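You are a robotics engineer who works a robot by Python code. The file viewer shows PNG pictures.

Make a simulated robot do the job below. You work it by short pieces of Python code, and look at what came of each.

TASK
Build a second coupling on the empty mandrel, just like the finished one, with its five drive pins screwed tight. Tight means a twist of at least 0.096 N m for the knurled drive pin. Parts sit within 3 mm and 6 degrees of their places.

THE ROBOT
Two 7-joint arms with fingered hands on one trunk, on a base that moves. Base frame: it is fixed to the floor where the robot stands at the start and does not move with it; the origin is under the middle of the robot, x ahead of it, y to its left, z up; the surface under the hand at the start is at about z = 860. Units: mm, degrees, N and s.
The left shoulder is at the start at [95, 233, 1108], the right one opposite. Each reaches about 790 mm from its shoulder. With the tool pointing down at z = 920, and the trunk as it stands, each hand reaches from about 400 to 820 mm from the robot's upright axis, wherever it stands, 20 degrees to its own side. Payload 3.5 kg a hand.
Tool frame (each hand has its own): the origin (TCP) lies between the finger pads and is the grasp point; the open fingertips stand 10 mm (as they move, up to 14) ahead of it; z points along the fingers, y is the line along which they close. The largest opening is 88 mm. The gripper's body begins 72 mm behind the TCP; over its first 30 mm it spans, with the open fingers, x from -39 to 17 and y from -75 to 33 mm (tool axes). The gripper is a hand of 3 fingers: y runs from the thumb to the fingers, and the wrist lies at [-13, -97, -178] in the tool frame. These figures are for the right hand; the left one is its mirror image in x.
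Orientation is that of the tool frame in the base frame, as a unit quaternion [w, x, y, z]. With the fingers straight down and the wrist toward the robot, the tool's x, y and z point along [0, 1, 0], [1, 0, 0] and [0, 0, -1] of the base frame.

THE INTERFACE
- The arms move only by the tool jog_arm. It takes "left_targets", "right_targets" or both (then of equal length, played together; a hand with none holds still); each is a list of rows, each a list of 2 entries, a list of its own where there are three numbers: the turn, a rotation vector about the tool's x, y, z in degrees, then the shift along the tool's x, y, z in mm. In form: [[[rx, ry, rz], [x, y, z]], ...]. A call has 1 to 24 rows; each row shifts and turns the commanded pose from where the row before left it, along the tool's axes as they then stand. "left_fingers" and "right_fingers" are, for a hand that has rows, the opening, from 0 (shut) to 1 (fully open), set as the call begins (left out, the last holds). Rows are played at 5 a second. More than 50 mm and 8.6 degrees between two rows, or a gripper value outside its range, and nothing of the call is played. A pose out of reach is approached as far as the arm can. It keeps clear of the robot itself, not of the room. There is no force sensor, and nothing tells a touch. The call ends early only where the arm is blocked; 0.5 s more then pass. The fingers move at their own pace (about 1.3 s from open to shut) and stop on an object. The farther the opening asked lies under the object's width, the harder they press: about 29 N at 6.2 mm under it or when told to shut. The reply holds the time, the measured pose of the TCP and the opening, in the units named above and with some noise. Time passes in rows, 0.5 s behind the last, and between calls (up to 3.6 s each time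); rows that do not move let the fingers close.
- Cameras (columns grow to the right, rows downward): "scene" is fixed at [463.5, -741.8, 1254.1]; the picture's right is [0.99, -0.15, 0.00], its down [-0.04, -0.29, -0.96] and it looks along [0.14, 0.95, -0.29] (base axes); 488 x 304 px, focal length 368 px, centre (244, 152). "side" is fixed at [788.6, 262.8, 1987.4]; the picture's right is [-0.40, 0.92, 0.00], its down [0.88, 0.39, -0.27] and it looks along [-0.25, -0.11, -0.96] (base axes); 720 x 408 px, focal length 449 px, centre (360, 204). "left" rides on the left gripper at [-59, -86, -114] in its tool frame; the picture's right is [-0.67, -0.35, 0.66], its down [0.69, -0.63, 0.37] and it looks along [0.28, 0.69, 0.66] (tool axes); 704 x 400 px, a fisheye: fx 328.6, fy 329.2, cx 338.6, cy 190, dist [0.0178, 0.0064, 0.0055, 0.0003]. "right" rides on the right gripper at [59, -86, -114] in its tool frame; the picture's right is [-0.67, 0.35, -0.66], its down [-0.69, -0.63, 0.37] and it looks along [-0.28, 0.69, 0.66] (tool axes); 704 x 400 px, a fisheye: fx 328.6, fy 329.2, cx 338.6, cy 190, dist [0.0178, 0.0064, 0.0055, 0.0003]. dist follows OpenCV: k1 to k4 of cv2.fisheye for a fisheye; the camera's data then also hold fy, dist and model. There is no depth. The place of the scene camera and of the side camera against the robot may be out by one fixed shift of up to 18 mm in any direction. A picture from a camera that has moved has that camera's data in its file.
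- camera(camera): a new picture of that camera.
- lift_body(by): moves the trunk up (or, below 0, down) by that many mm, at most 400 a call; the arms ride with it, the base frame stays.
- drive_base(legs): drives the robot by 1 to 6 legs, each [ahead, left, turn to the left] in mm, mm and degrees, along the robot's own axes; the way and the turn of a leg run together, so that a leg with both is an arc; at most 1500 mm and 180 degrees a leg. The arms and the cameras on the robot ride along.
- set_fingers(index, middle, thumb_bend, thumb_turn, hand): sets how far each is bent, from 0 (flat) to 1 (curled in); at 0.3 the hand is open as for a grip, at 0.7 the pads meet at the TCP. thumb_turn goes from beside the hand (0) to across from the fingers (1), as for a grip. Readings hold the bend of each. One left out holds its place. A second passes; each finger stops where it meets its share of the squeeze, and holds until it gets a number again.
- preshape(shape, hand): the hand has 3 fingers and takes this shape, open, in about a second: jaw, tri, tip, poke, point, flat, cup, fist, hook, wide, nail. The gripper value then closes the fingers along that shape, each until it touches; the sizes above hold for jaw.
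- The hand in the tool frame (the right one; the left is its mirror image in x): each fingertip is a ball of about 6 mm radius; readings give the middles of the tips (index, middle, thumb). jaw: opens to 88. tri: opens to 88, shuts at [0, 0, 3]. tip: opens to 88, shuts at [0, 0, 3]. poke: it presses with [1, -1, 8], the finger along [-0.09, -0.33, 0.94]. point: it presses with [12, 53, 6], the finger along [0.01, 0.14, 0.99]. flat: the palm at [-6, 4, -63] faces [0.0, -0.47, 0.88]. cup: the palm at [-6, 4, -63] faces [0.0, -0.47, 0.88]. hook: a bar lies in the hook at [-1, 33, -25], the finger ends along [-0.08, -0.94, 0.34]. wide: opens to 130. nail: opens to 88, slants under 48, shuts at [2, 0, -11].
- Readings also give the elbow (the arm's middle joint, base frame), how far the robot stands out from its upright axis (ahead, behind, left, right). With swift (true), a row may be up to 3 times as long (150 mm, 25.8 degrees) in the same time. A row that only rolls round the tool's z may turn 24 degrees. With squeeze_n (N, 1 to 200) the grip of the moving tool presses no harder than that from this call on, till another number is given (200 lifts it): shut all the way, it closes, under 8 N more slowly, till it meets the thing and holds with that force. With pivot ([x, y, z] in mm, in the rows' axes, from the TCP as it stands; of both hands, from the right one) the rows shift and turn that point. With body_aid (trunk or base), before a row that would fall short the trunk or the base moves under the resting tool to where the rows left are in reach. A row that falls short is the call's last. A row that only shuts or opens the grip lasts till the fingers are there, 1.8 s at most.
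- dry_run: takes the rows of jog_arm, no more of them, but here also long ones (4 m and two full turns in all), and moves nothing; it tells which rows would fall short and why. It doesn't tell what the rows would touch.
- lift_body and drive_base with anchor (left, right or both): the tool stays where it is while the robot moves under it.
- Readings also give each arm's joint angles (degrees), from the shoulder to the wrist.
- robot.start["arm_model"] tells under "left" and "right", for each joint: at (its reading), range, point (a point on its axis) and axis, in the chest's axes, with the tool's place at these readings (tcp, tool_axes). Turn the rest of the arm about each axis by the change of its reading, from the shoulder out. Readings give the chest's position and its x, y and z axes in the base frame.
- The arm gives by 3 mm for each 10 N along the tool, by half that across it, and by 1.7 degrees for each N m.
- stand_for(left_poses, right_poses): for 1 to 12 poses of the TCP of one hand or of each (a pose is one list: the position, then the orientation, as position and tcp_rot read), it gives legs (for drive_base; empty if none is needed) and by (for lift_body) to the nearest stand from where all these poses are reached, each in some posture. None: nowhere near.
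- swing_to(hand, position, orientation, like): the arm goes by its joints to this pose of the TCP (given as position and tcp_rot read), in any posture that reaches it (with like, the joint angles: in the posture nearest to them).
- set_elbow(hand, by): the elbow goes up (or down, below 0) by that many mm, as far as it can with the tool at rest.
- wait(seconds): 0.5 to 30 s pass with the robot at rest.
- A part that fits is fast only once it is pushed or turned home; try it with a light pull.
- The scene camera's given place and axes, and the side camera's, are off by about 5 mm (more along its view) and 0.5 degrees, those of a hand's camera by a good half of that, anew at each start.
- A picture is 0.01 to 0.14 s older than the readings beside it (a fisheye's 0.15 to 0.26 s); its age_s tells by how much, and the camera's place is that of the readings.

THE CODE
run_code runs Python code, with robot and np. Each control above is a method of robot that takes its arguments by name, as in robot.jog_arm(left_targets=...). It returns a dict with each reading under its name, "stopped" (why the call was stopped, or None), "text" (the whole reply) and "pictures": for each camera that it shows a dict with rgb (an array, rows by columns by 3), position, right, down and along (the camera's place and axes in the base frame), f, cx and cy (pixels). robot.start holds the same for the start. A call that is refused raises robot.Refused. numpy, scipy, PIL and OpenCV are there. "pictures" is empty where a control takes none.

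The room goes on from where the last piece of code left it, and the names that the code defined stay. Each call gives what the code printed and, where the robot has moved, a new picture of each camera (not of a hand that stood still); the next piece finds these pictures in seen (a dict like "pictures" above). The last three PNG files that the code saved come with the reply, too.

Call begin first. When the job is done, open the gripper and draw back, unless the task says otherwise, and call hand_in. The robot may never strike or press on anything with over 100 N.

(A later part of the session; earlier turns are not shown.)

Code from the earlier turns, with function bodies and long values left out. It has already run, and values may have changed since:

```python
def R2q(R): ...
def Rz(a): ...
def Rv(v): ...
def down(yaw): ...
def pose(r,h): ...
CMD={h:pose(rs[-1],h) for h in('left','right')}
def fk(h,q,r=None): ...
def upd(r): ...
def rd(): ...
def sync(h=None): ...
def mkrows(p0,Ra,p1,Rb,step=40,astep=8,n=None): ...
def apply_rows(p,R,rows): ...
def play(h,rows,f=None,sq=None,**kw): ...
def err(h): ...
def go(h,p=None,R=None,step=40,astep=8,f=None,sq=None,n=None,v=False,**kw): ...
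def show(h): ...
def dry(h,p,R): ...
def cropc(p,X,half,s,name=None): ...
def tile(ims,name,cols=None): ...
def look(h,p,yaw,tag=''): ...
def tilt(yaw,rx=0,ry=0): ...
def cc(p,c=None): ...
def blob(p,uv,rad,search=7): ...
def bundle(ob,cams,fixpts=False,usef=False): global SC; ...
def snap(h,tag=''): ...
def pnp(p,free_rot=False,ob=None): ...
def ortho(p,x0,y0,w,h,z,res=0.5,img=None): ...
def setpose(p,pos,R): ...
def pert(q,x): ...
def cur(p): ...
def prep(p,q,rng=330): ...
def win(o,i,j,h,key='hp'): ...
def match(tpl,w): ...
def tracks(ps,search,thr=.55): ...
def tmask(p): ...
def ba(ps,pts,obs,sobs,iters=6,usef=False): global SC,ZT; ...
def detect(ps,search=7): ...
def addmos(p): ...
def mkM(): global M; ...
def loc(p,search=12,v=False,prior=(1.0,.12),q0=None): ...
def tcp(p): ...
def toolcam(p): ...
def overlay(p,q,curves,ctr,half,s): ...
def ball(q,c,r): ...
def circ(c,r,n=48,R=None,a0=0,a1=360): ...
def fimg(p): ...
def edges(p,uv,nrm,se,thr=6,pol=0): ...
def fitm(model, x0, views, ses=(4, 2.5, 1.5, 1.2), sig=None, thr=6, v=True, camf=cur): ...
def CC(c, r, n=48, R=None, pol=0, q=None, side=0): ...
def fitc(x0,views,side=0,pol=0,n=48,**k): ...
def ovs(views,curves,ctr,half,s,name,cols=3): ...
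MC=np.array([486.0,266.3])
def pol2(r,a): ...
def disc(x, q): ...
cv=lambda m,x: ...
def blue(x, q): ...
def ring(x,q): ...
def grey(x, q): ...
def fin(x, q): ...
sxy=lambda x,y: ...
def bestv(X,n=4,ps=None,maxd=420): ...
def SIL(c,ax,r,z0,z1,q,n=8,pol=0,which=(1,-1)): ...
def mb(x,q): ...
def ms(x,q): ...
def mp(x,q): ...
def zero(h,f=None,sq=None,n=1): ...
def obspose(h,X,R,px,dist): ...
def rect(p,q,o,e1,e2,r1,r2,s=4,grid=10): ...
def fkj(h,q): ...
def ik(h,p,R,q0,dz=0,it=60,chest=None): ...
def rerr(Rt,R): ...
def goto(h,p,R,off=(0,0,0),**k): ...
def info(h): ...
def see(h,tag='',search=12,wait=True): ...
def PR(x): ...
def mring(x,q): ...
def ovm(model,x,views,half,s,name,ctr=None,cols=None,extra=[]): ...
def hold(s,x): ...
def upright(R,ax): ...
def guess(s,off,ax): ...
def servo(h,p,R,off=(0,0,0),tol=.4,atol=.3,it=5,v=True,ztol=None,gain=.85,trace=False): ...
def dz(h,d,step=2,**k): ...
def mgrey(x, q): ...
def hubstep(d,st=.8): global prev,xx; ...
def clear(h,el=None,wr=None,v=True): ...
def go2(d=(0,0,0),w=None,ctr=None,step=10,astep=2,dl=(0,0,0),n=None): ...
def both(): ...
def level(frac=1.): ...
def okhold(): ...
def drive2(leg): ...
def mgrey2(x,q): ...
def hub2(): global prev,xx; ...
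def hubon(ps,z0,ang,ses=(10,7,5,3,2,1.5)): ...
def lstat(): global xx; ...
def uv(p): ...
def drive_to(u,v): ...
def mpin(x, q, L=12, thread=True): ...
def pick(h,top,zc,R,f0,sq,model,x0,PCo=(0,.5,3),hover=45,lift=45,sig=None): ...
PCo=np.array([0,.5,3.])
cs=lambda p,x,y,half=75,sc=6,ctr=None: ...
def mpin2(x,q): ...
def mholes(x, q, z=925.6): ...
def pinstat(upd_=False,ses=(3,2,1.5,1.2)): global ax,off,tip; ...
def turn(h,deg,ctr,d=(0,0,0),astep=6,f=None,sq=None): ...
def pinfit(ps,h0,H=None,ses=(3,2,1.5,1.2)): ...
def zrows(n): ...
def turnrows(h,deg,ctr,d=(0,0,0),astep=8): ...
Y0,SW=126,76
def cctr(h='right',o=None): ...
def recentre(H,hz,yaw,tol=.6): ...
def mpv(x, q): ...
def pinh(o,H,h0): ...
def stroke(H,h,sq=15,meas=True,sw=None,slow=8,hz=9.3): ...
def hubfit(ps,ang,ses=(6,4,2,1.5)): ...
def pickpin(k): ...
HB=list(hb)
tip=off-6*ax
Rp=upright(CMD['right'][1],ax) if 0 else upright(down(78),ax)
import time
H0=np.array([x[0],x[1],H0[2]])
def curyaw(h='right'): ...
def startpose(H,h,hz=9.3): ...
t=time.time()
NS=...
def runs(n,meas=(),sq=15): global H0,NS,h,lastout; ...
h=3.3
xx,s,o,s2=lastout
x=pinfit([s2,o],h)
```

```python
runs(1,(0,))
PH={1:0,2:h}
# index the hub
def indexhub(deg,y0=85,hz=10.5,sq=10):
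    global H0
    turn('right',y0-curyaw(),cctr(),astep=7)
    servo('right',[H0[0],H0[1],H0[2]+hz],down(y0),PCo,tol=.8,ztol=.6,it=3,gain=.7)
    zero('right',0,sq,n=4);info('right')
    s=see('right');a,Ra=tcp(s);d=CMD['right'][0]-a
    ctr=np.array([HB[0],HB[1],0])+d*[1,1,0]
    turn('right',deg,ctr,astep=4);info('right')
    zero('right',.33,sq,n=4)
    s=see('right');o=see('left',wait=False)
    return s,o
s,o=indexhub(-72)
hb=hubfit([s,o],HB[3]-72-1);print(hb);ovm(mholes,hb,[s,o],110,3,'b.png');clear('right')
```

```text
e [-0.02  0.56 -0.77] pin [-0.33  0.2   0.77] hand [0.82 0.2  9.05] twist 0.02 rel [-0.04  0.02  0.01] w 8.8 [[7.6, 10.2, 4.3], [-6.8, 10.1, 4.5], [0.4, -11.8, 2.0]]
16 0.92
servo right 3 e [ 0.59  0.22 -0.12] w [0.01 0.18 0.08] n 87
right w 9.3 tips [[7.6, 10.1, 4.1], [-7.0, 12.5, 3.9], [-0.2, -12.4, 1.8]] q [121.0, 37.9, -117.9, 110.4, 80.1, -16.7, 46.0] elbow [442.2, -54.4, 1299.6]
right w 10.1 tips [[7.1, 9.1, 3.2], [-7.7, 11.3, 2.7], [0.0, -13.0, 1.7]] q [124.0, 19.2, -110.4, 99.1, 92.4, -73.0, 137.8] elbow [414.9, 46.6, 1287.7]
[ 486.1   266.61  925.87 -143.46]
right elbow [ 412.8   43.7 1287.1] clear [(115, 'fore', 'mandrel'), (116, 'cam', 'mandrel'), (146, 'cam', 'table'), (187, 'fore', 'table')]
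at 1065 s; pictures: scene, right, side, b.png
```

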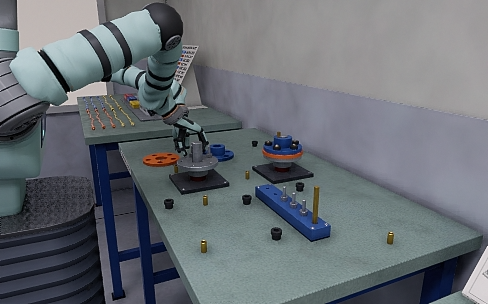

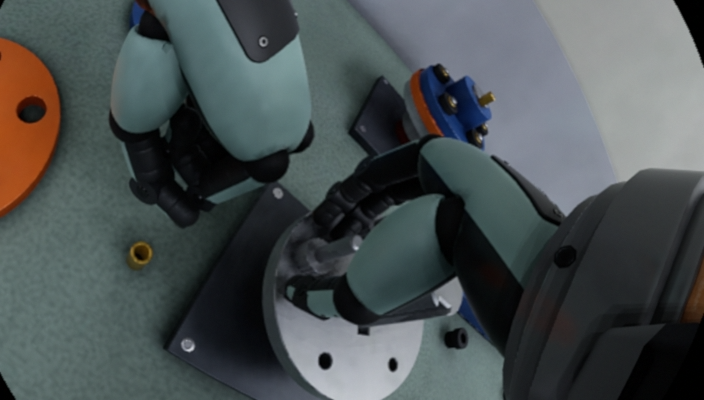

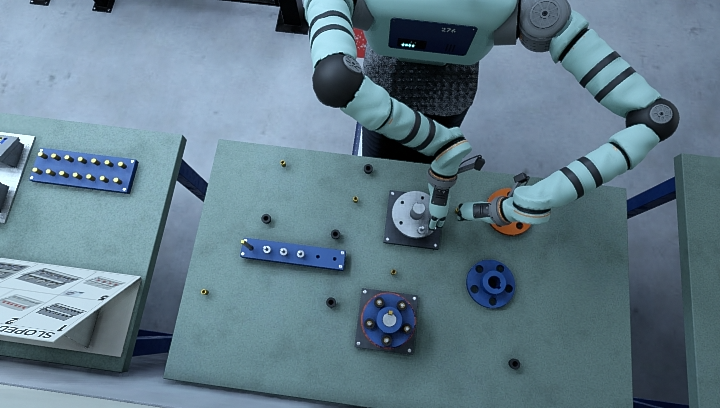

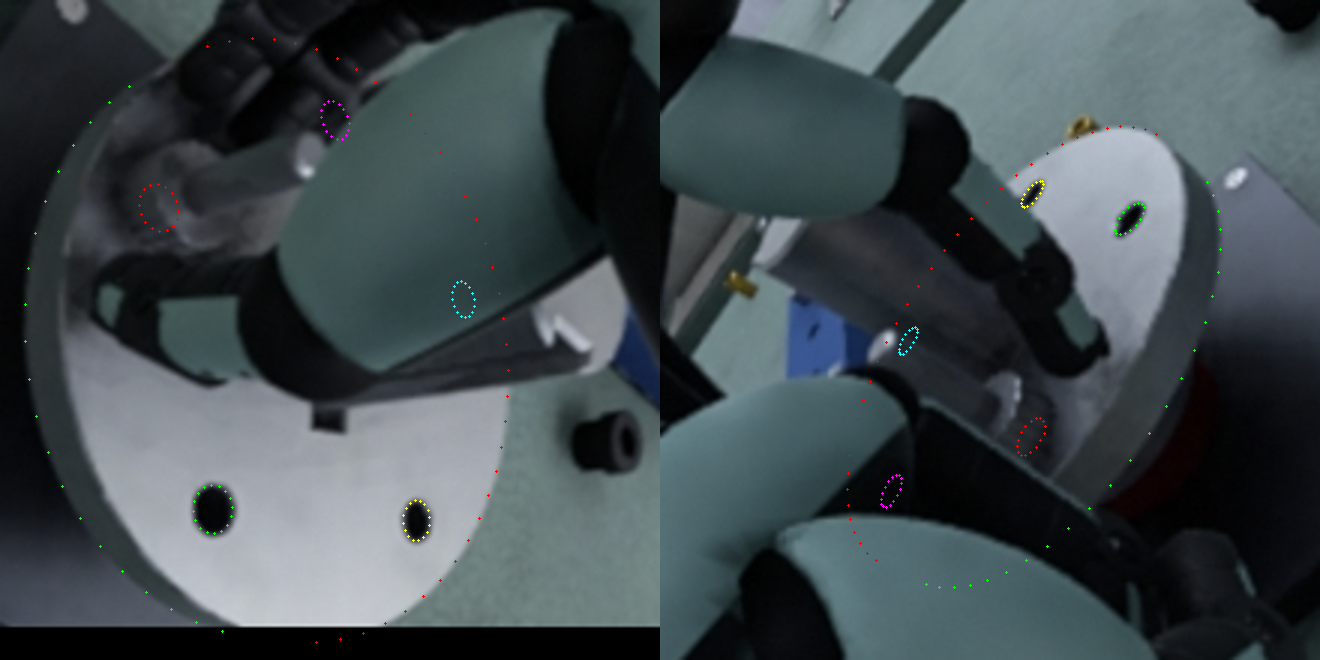

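```python
HB=list(hb);HB[2]=925.6
dz('right',45,5);dz('right',55,15)
s1,s2,off,ax,ok=pickpin(2);print(off,ax,ok)
ovm(mpin2,guess(s2,off,ax),[s2],45,6,'a.png')
```

```text
right elbow [ 440.  -216.1 1249.5] clear [(140, 'cam', 'pin1'), (142, 'cam', 'pin0'), (148, 'cam', 'pin2'), (161, 'cam', 'table')]
servo right 3 e [-0.82  0.38  0.41] w [-0.15 -0.05 -0.04] n 138
fit [686.03  44.76 886.92  -0.    -0.64] n 39 med 0.09 sd [0.17 0.09 0.29 0.17 0.47]
servo right 3 e [ 0.61  0.01 -0.08] w [-0.17 -0.03 -0.02] n 113
right w 13.1 tips [[7.0, 11.4, 3.7], [-8.1, 11.0, 2.8], [0.0, -12.4, 2.2]] q [100.3, 63.8, -109.5, 95.8, 71.7, -46.3, 86.9] elbow [449.9, -205.4, 1220.5]
right w 12.7 tips [[6.6, 10.5, 2.5], [-7.8, 10.8, 2.5], [-1.5, -13.6, 2.0]] q [104.7, 65.6, -109.7, 96.5, 78.8, -48.3, 82.5] elbow [443.8, -210.6, 1241.4]
[-0.21  0.88 12.61] [ 0.  0. -1.] True
at 1093 s; pictures: scene, right, side, a.png
```

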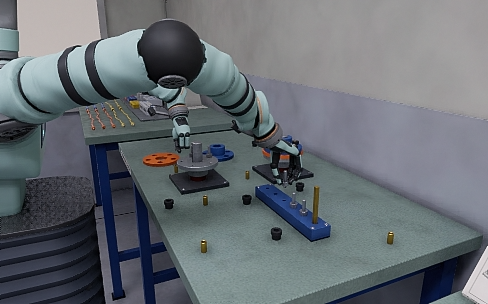

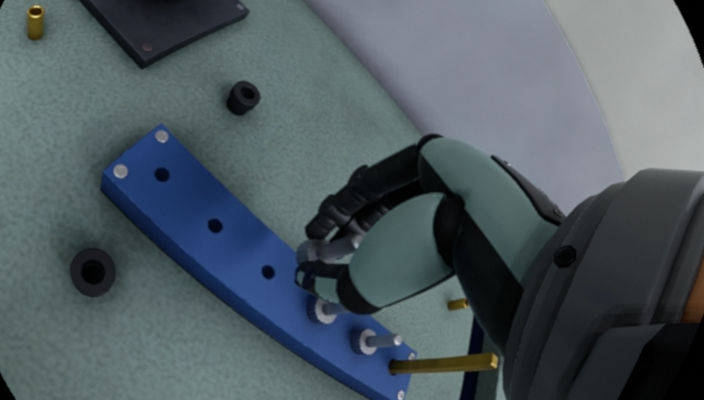

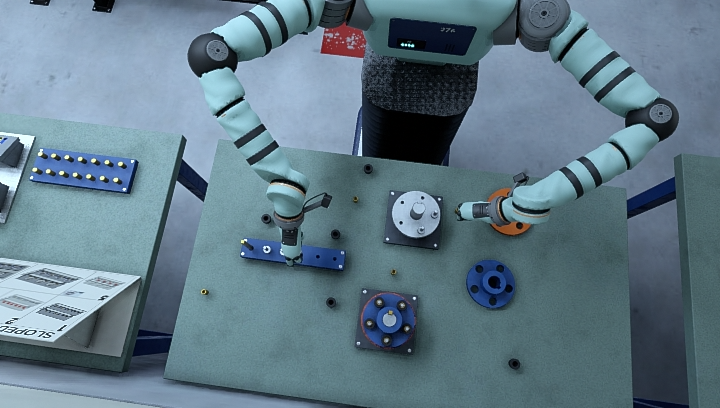

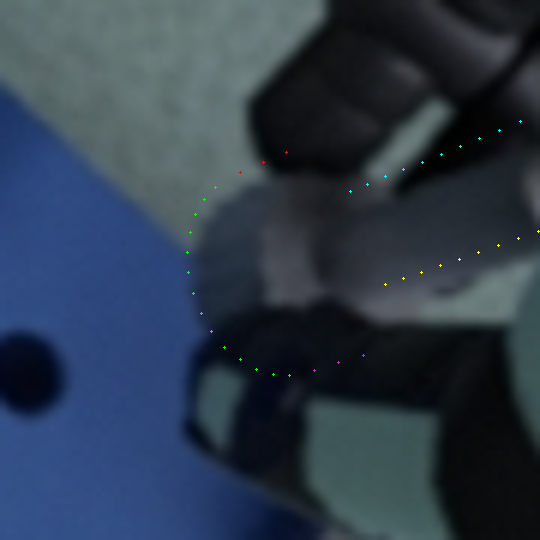

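```python
def approach(k):
    global H0,HB,off,ax,tip,Rp
    H0=np.array(HB[:3])+pol2(43.95,HB[3]+36+72*k);print(H0)
    p0=CMD['right'][0];go('right',[p0[0],p0[1],1025],step=12)
    goto('right',H0+[0,0,95],down(52),off,step=25,astep=5)
    goto('right',H0+[0,0,30],down(52),off,step=10);clear('right')
    s=see('right');o=see('left',wait=False)
    hb=hubfit([s,o],HB[3]);print(hb)
    g=guess(s,off,ax);x=fitm(mpin2,g,[s,o],ses=(4,2,1.5,1.2),sig=[1,1,2,2,2],thr=4);print(np.array(g))
    ovm(mpin2,x,[s,o],45,6,'a.png')
    assert np.linalg.norm(x[:3]-np.array(g[:3]))<3.5 and abs(hb[3]-HB[3])<2
    HB=list(hb);H0=np.array(hb[:3])+pol2(43.95,hb[3]+36+72*k);print(H0)
    off,ax=hold(s,x);tip=off-6*ax;print(off,ax)
    Rp=upright(down(62),ax)
    goto('right',H0+[0,0,9],Rp,tip,step=8,astep=5)
    s=servo('right',H0+[0,0,3.5],Rp,tip,tol=.5,ztol=1,it=5)
    s,o,x=pinstat()
    ovm(mpin2,x,[s,o],45,6,'b.png',extra=[circ(H0,4.1,20)])
approach(4)
```

```text
[442.15 266.2  925.6 ]
right elbow [ 452.8  -75.9 1285.3] clear [(149, 'cam', 'mandrel'), (161, 'fore', 'mandrel'), (183, 'cam', 'table'), (224, 'fore', 'table')]
[ 486.32  266.46  925.63 -143.25]
fit [441.37 261.6  964.74  -0.2    0.24] n 58 med 0.19 sd [0.11 0.13 0.08 0.35 0.29]
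[442.12 262.19 965.     0.08  -0.41]
[442.37 265.89 925.63]
[ 0.01 -0.06 12.85] [-0.    0.01 -1.  ]
servo right 4 e [-0.15  0.17 -0.23] w [-0.12  0.13  0.14] n 102
pin h 10.16 tip off [ 0.27 -0.5 ] tilt [-2.37  0.2 ] | hand h 9.71 xy [ 0.15 -0.19] cmd-act [-1.81  5.08 -9.  ] yaw 61.9 rot err [0.09 0.13 0.  ]
at 1109 s; pictures: scene, right, side, a.png, b.png
```

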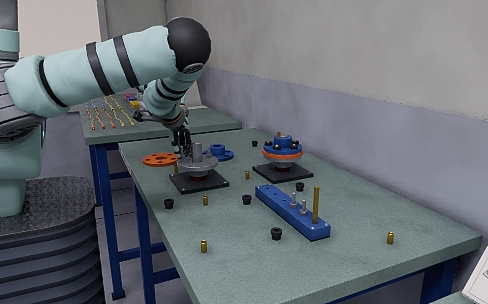

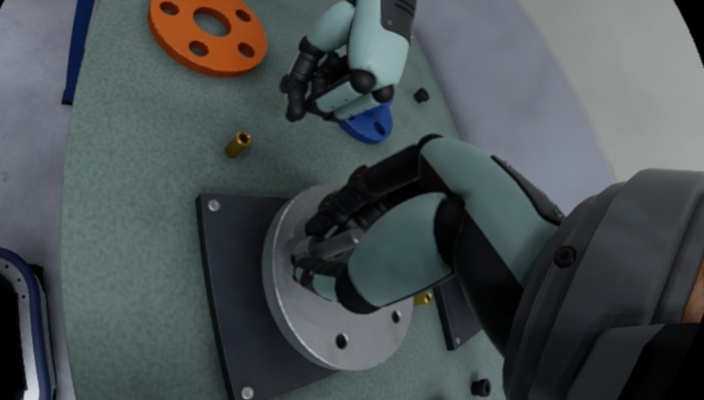

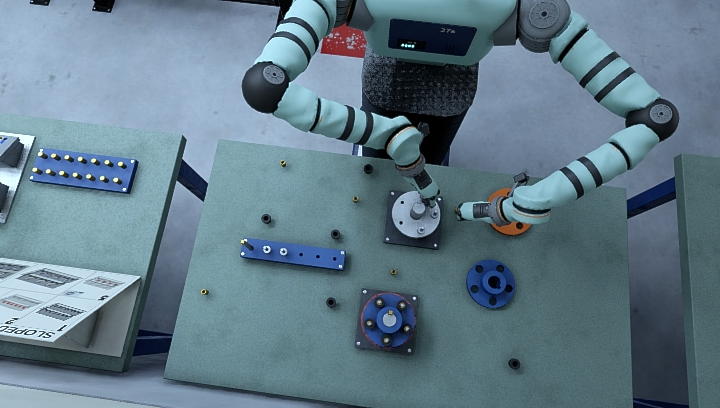

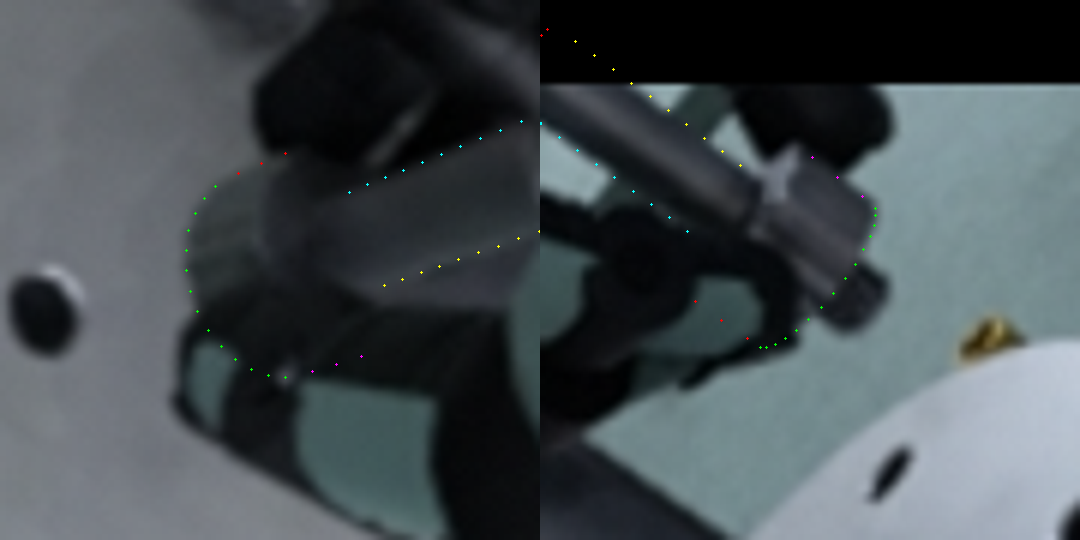

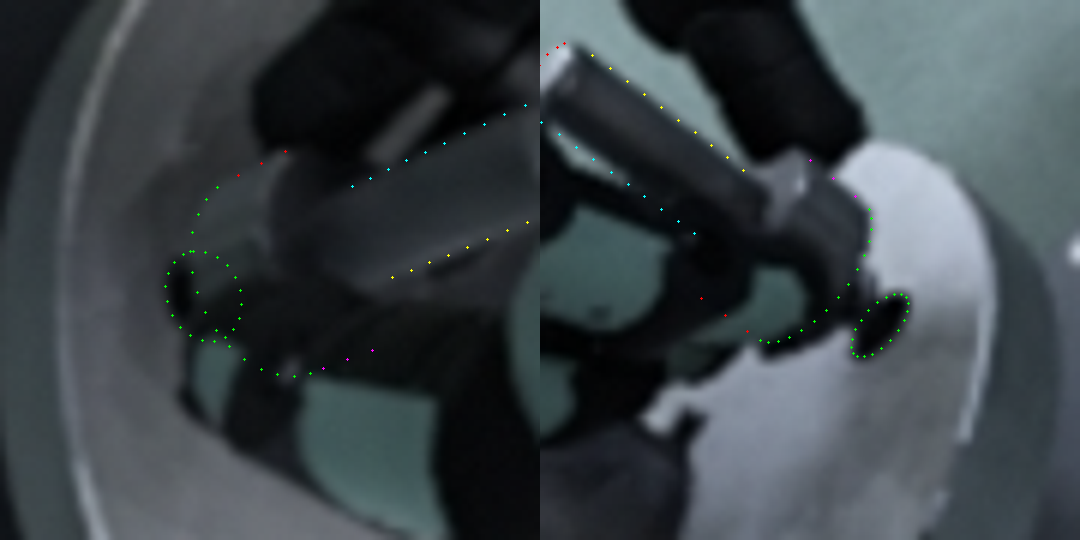

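```python
s,o,x=pinstat(True)
Rp=upright(down(62),ax);s=servo('right',H0+[0,0,3],Rp,tip,tol=.5,ztol=1,it=4)
s,o,x=pinstat()
def press(maxn=6,over=2.3):
    s=see('right');z0=(CMD['right'][0]-tcp(s)[0])[2];print('neutral',z0)
    for i in range(maxn):
        dz('right',-1.5,.75);s,o,x=pinstat()
        if (CMD['right'][0]-tcp(s)[0])[2]<z0-over:break
    return s,o,x,z0
s,o,x,z0=press()
ovm(mpin2,x,[s,o],45,6,'b.png',extra=[circ(H0,4.1,20)])
```

```text
pin h 10.07 tip off [ 0.64 -0.76] tilt [-1.03  0.26] | hand h 9.72 xy [ 0.16 -0.21] cmd-act [-1.82  5.1  -9.01] yaw 61.9 rot err [0.08 0.13 0.01]
servo right 4 e [ 0.44 -0.46  0.05] w [-0.05  0.26  0.08] n 107
pin h 8.88 tip off [-0.23  0.38] tilt [ 0.44 -0.39] | hand h 8.94 xy [-0.44  0.43] cmd-act [-1.37  3.64 -8.78] yaw 61.9 rot err [-0.15  0.39 -0.07]
neutral -8.772754428198482
pin h 7.86 tip off [ 0.19 -0.23] tilt [ 0.64 -0.39] | hand h 7.85 xy [-0.03 -0.24] cmd-act [-1.77  4.3  -9.19] yaw 61.9 rot err [-0.15  0.39 -0.05]
pin h 5.48 tip off [0.16 0.16] tilt [-0.24 -0.04] | hand h 5.45 xy [0.11 0.06] cmd-act [-1.92  4.   -8.29] yaw 61.9 rot err [-0.14  0.39 -0.04]
pin h 5.41 tip off [0.29 0.28] tilt [-0.05 -0.32] | hand h 5.46 xy [0.1  0.08] cmd-act [-1.91  3.99 -9.8 ] yaw 61.9 rot err [-0.14  0.38 -0.05]
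pin h 5.33 tip off [0.25 0.11] tilt [-0.25 -0.34] | hand h 5.10 xy [ 0.03 -0.17] cmd-act [ -1.84   4.24 -10.93] yaw 61.9 rot err [-0.17  0.41 -0.07]
pin h 4.44 tip off [1.12 0.72] tilt [ 0.76 -1.89] | hand h 4.77 xy [ 0.02 -0.06] cmd-act [ -1.82   4.13 -12.11] yaw 61.9 rot err [-0.19  0.43 -0.06]
at 1121 s; pictures: scene, right, side, b.png
```

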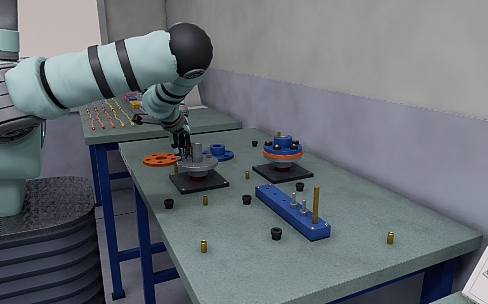

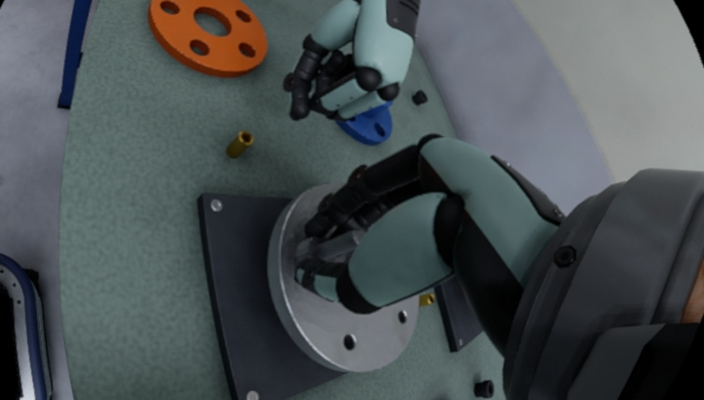

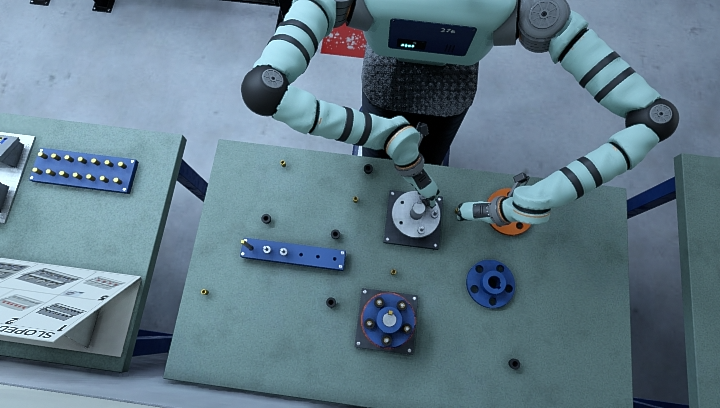

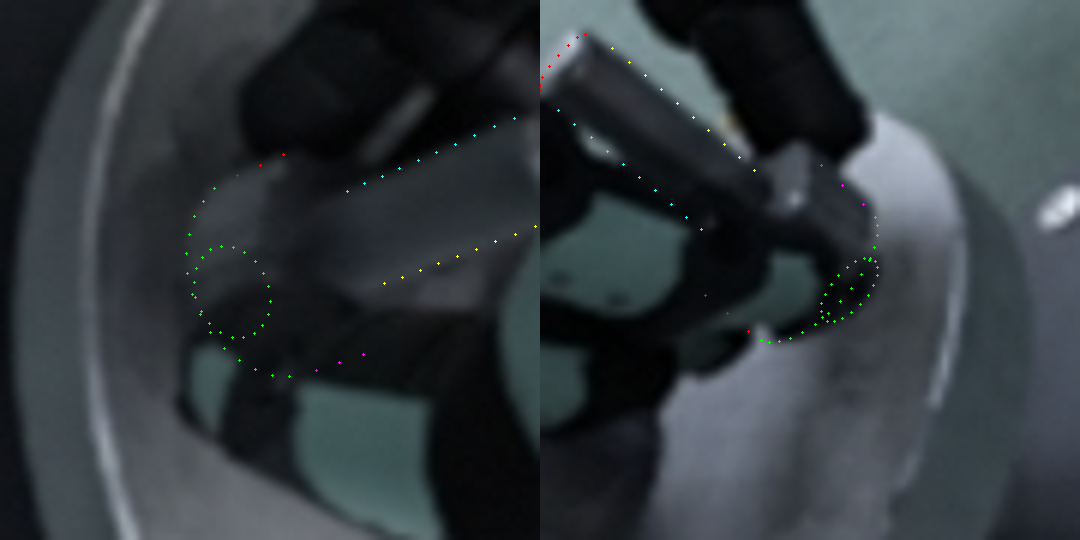

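```python
def engage(z0):
    global H0,h,NS
    dz('right',1,.5);turn('right',-12,cctr(),astep=4);s,o,x=pinstat()
    cur_=(CMD['right'][0]-tcp(s)[0])[2];up=z0-cur_+3.2
    dz('right',up,.8);s,o,x=pinstat();held=x[2]-H0[2]<6.3;print('held',held)
    dz('right',-3.2,.8)
    if not held:return False
    zero('right',.26,14,n=4);s=see('right');o=see('left',wait=False);x=pinfit([s,o],5.3);print(np.array(x[:3])-H0,x[3:])
    ovm(mpin,x,[s,o],55,5,'a.png',extra=[circ(H0,4.1,20)])
    h=x[2]-H0[2];H0=np.array([x[0],x[1],H0[2]]);NS=0
    return True
print(engage(z0))
```

```text
pin h 5.18 tip off [0.3  0.21] tilt [ 0.65 -0.57] | hand h 4.62 xy [-0.22 -0.43] cmd-act [ -1.75   4.47 -10.96] yaw 49.8 rot err [-0.3   0.36  0.07]
pin h 6.13 tip off [0.44 0.3 ] tilt [-0.51  0.37] | hand h 6.64 xy [0.23 0.16] cmd-act [-2.25  3.83 -7.6 ] yaw 49.7 rot err [-0.08  0.11  0.09]
held True
[-0.21  0.61  5.23] [ 0.5  -0.01]
True
at 1129 s; pictures: scene, right, side, a.png
```

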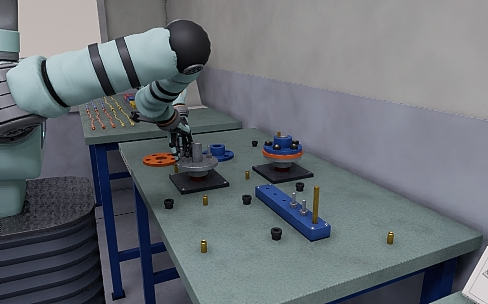

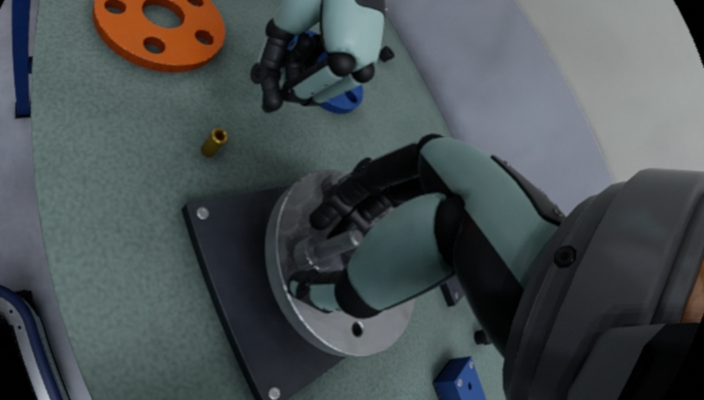

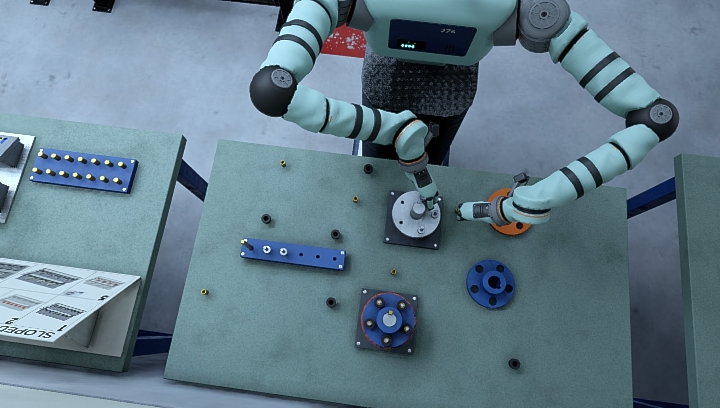

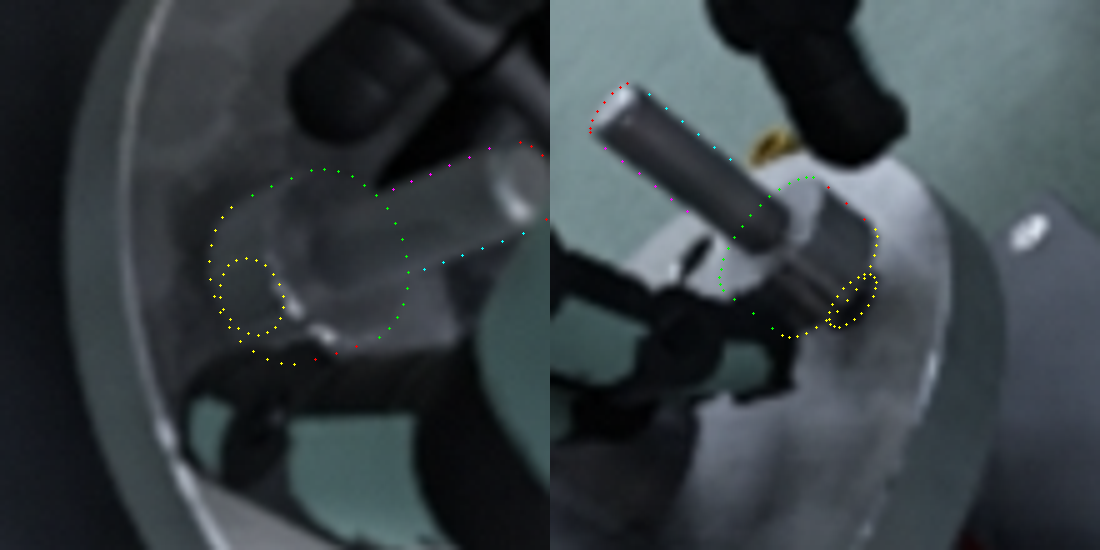

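```python
Y0=128;h=5.35
zero('right',.33,15,n=2);startpose(H0,h)
runs(8,(1,4,7))
xx,s,o,s2=lastout;x=pinfit([s2,o],h);print(np.array(x[:3])-H0,x[3:]);ovm(mpin,x,[s2,o],55,5,'a.png')
```

```text
servo right 4 e [-0.09 -0.39  0.8 ] w [-0.05  0.22  0.05] n 80
e [ 0.71  0.41 -1.79] pin [ 0.67 -0.32  4.5 ] hand [-0.45  0.68 10.76] twist -0.02 rel [-0.22  0.03  0.1 ] w 11.0 [[7.4, 9.9, 3.2], [-8.9, 10.3, 3.5], [1.2, -12.2, 2.0]]
2 4.82
e [-0.65  0.    0.42] pin [0.17 0.22 3.87] hand [ 0.94 -1.2  10.89] twist 0.15 rel [-0.01  0.   -0.02] w 9.4 [[7.5, 11.8, 3.0], [-7.5, 9.4, 3.0], [0.5, -11.3, 1.6]]
5 4.03
e [-0.46 -0.7  -0.19] pin [-0.2   0.23  2.9 ] hand [ 0.27 -0.58  9.61] twist -0.19 rel [-0.04  0.02  0.02] w 10.6 [[8.0, 10.6, 2.6], [-8.8, 10.9, 2.8], [-1.6, -11.4, 2.1]]
8 3.24
[ 0.46 -1.41  3.32] [ 0.04 -0.2 ]
at 1216 s; pictures: scene, right, side, a.png
```

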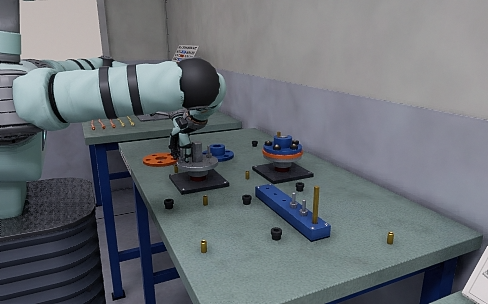

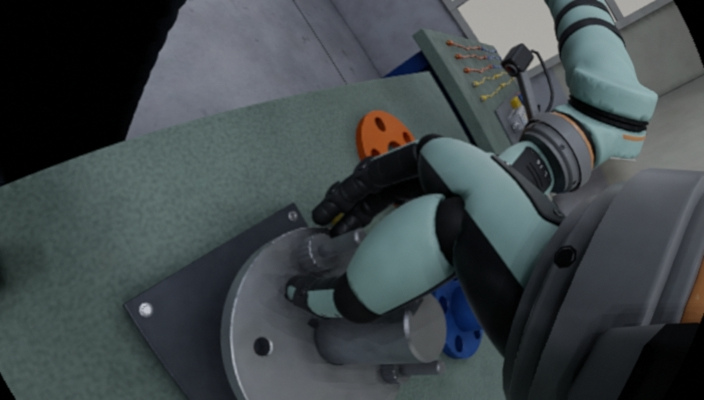

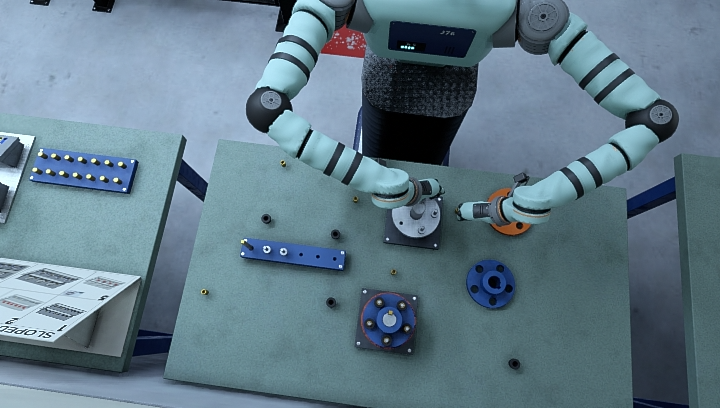

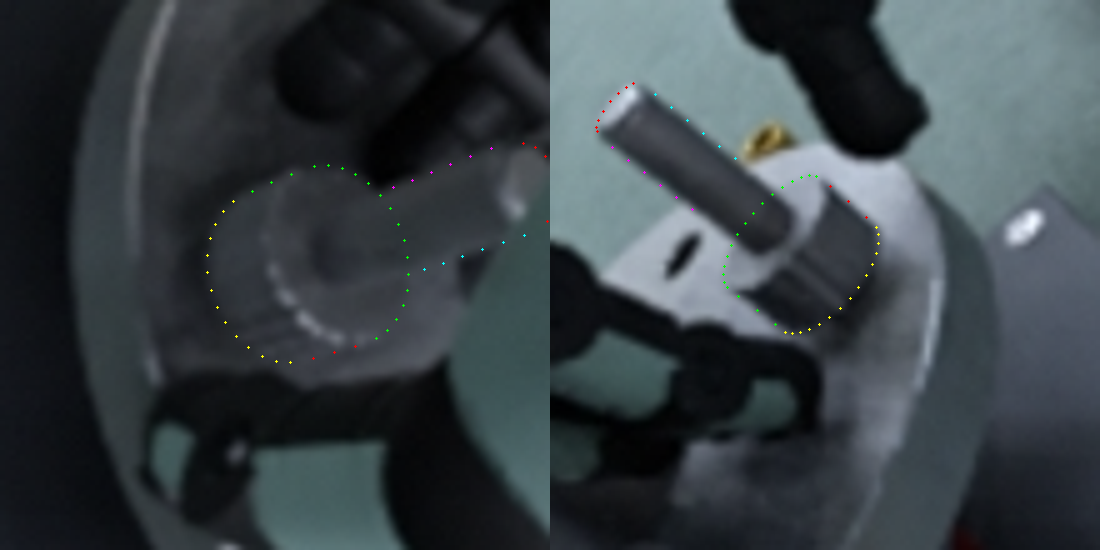

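```python
H0[:2]+=.5*(x[:2]-H0[:2])
runs(8,(2,5,7))
xx,s,o,s2=lastout;x=pinfit([s2,o],h);print(np.array(x[:3])-H0,x[3:]);ovm(mpin,x,[s2,o],55,5,'a.png')
```

```text
e [-0.14  0.99  0.01] pin [-1.37  0.45  2.39] hand [ 1.26 -0.46  8.63] twist -0.15 rel [-0.02  0.   -0.01] w 11.9 [[6.5, 11.9, 2.7], [-7.6, 8.9, 2.8], [0.0, -10.5, 2.1]]
11 2.45
e [-1.48 -0.89  0.85] pin [1.17 0.02 1.66] hand [-0.85 -1.01  9.06] twist 0.17 rel [-0.01 -0.02  0.19] w 11.8 [[6.5, 11.0, 2.8], [-7.7, 12.0, 2.7], [1.4, -11.0, 2.0]]
14 1.65
e [ 0.05 -0.45 -0.4 ] pin [0.45 0.39 1.11] hand [ 0.2  -1.11  8.88] twist -0.10 rel [-0.03 -0.02  0.03] w 9.6 [[7.6, 10.1, 4.3], [-9.1, 9.5, 3.2], [0.3, -11.6, 2.3]]
16 1.13
[-0.37 -0.44  1.19] [-0.67  0.02]
at 1292 s; pictures: scene, side, a.png
```

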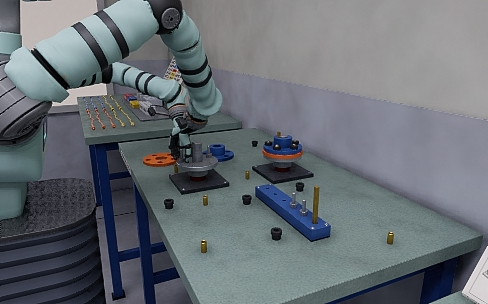

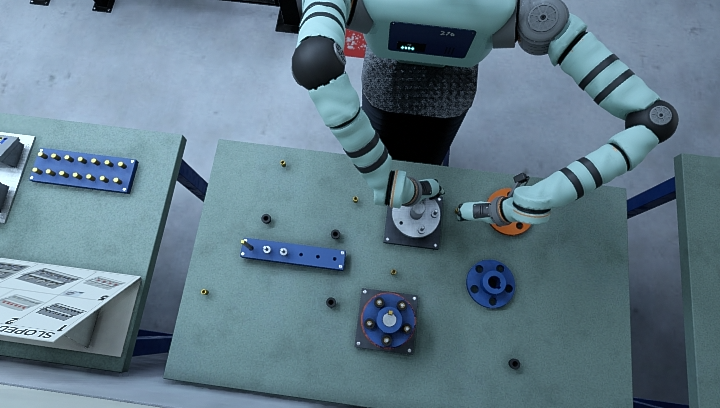

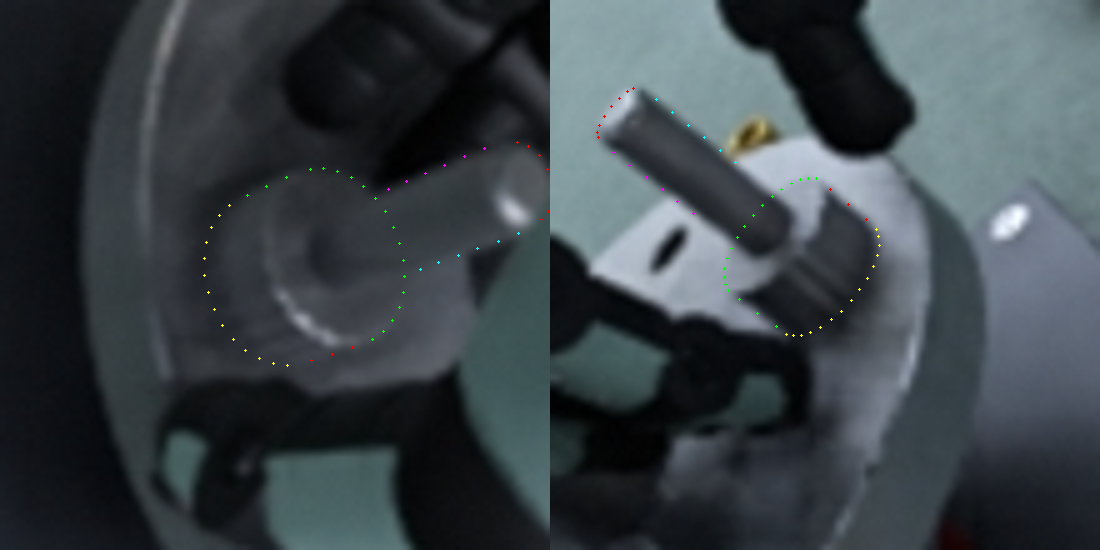

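```python
info('right');clear('right')
runs(1,(0,));PH[3]=h;info('right')
ang=np.degrees(np.arctan2(*(H0[:2]-np.array(HB[:2]))[::-1]))%360;print(ang)
k0=HB[3]+((ang-36-HB[3]+36)%72-36);print(k0)
s,o=indexhub(-76,y0=90)
hb=hubfit([s,o],k0-73);print(hb);ovm(mholes,hb,[s,o],110,3,'b.png');clear('right')
```

```text
right w 30.0 tips [[7.4, 19.1, 3.3], [-7.9, 20.0, 3.3], [0.0, -20.8, 1.8]] q [131.8, 26.2, -135.4, 93.8, 10.2, 42.3, 60.9] elbow [414.9, 8.5, 1318.4]
right elbow [ 414.9    8.5 1318.4] clear [(95, 'cam', 'mandrel'), (99, 'fore', 'mandrel'), (144, 'cam', 'table'), (185, 'fore', 'table')]
e [ 0.75 -0.47  0.52] pin [ 0.12 -0.08  0.8 ] hand [ 0.68 -1.49  8.81] twist -0.27 rel [-0.04  0.    0.05] w 10.7 [[7.7, 12.2, 2.7], [-9.1, 12.0, 1.8], [-0.2, -10.9, 1.5]]
17 0.86
right w 28.5 tips [[7.0, 21.4, 4.6], [-7.9, 20.4, 4.0], [0.3, -20.6, 1.6]] q [131.9, 25.8, -136.2, 93.5, 11.3, 42.7, 59.7] elbow [413.4, 10.9, 1318.9]
181.79105450546777
-142.2089454945322
servo right 2 e [ 0.24 -0.02  0.27] w [ 0.19 -0.07 -0.02] n 91
right w 12.0 tips [[7.1, 9.6, 2.7], [-7.8, 11.2, 2.8], [-0.2, -13.1, 1.8]] q [134.2, 31.4, -132.5, 109.8, 39.7, 3.7, 81.4] elbow [412.3, -15.8, 1338.5]
right w 10.0 tips [[6.5, 9.4, 2.8], [-8.0, 10.2, 4.0], [-0.6, -13.2, 2.2]] q [138.5, 12.7, -124.9, 99.6, 95.8, -52.2, 135.2] elbow [362.6, 78.4, 1331.5]
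[ 486.13  266.44  925.89 -216.55]
right elbow [ 365.4   76.2 1330.8] clear [(115, 'cam', 'mandrel'), (115, 'fore', 'mandrel'), (147, 'cam', 'table'), (188, 'fore', 'table')]
at 1315 s; pictures: scene, right, side, b.png
```

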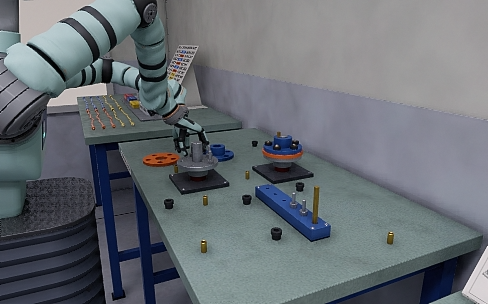

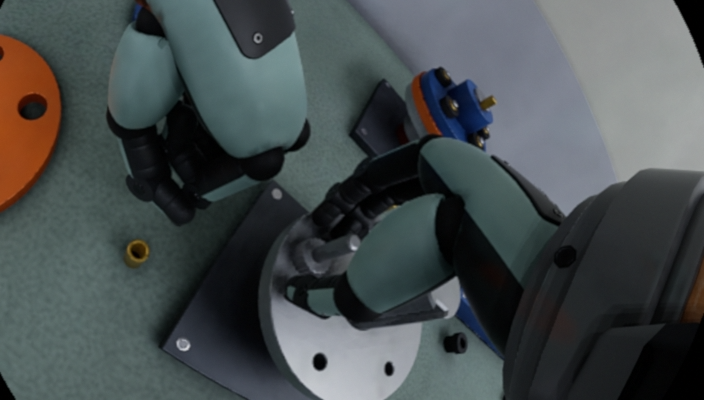

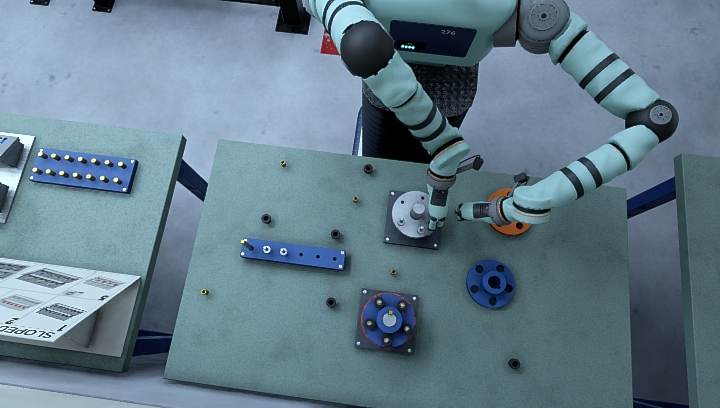

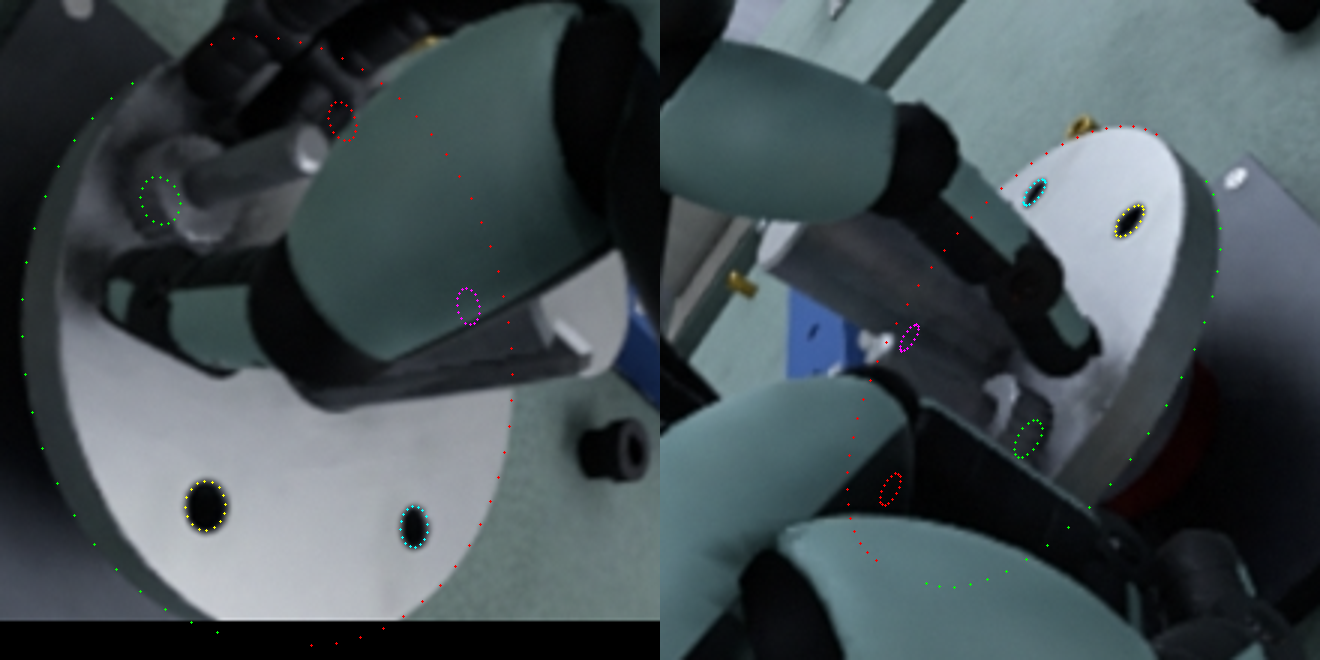

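```python
HB=list(hb);HB[2]=925.6;HB[3]%=360
dz('right',45,5); dz('right',55,15); rd(); print(CMD['right'][0]); sync('right'); print(CMD['right'][0])
s1,s2,off,ax,ok=pickpin(3);print(off,ax,ok)
ovm(mpin2,guess(s2,off,ax),[s2],45,6,'a.png')
```

```text
[ 473.9   315.51 1027.57]
[ 471.6  308.8 1037.5]
right elbow [ 433.  -214.7 1270.2] clear [(132, 'cam', 'pin2'), (134, 'cam', 'pin1'), (140, 'cam', 'pin3'), (143, 'fore', 'key')]
servo right 3 e [-1.2  -0.28 -0.13] w [0.42 0.05 0.05] n 138
fit [697.79   4.52 886.93  -0.07  -1.36] n 44 med 0.15 sd [0.17 0.1  0.27 0.2  0.37]
servo right 5 e [-0.33 -0.7  -0.36] w [-0.07  0.07  0.06] n 94
right w 9.3 tips [[7.4, 10.2, 3.6], [-7.5, 10.2, 2.7], [1.3, -12.5, 2.3]] q [105.4, 65.2, -121.2, 93.5, 71.8, -35.5, 82.7] elbow [441.1, -209.7, 1245.4]
right w 9.3 tips [[7.4, 10.2, 3.6], [-7.5, 10.2, 2.7], [1.3, -12.5, 2.3]] q [110.6, 67.1, -122.2, 94.8, 79.8, -37.5, 77.1] elbow [433.8, -211.5, 1267.1]
[-0.57 -0.06 13.02] [ 0.  0. -1.] True
at 1345 s; pictures: scene, right, side, a.png
```

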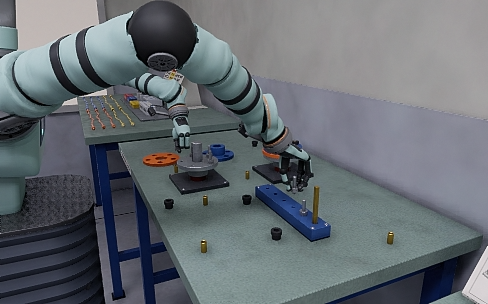

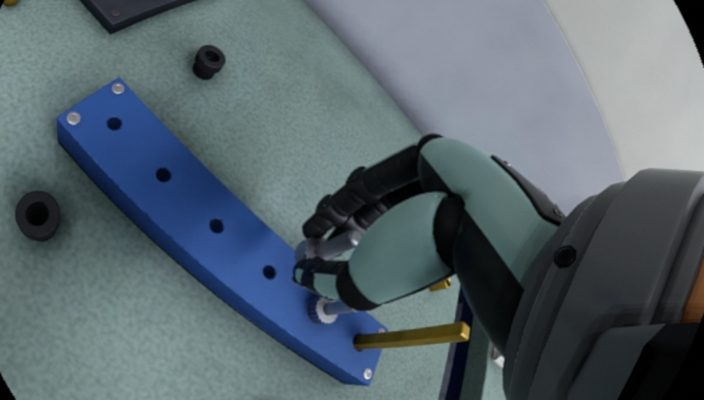

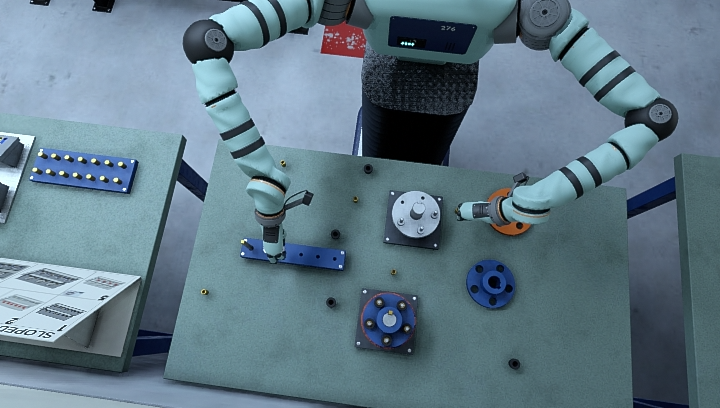

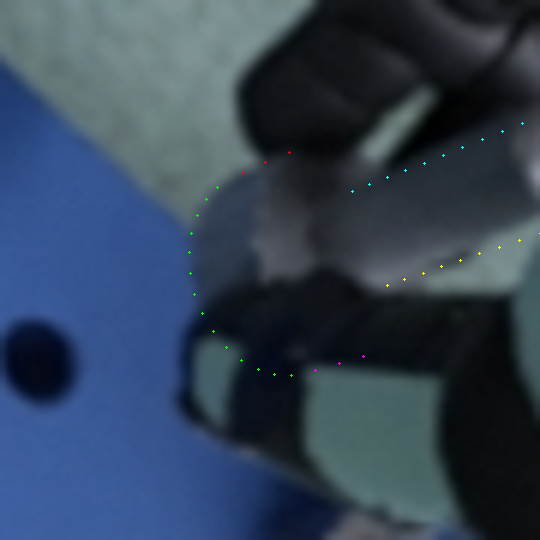

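```python
approach(0);info('right')
```

```text
[442.18 266.86 925.6 ]
right elbow [ 437.2  -54.4 1312.9] clear [(141, 'cam', 'mandrel'), (153, 'fore', 'mandrel'), (177, 'cam', 'table'), (218, 'fore', 'table')]
[486.36 266.19 925.6  143.57]
fit [446.48 265.07 958.71  -0.76   0.67] n 65 med 0.26 sd [0.13 0.11 0.11 0.37 0.34]
[445.81 265.54 959.2    0.    -0.33]
[442.41 266.52 925.6 ]
[-1.39 -0.02 13.51] [-0.    0.02 -1.  ]
servo right 3 e [-0.02  0.34 -0.83] w [-0.03  0.03 -0.08] n 104
pin h 11.02 tip off [-0.14 -0.64] tilt [-0.92  0.57] | hand h 10.34 xy [ 0.01 -0.33] cmd-act [-3.57  1.15 -3.22] yaw 62.1 rot err [-0.12  0.11  0.34]
right w 9.7 tips [[6.7, 8.9, 3.2], [-8.2, 11.1, 4.4], [-0.4, -12.2, 1.6]] q [118.0, 39.9, -109.2, 118.0, 63.6, -43.3, 93.4] elbow [450.1, -64.0, 1284.1]
at 1360 s; pictures: scene, right, side, a.png, b.png
```

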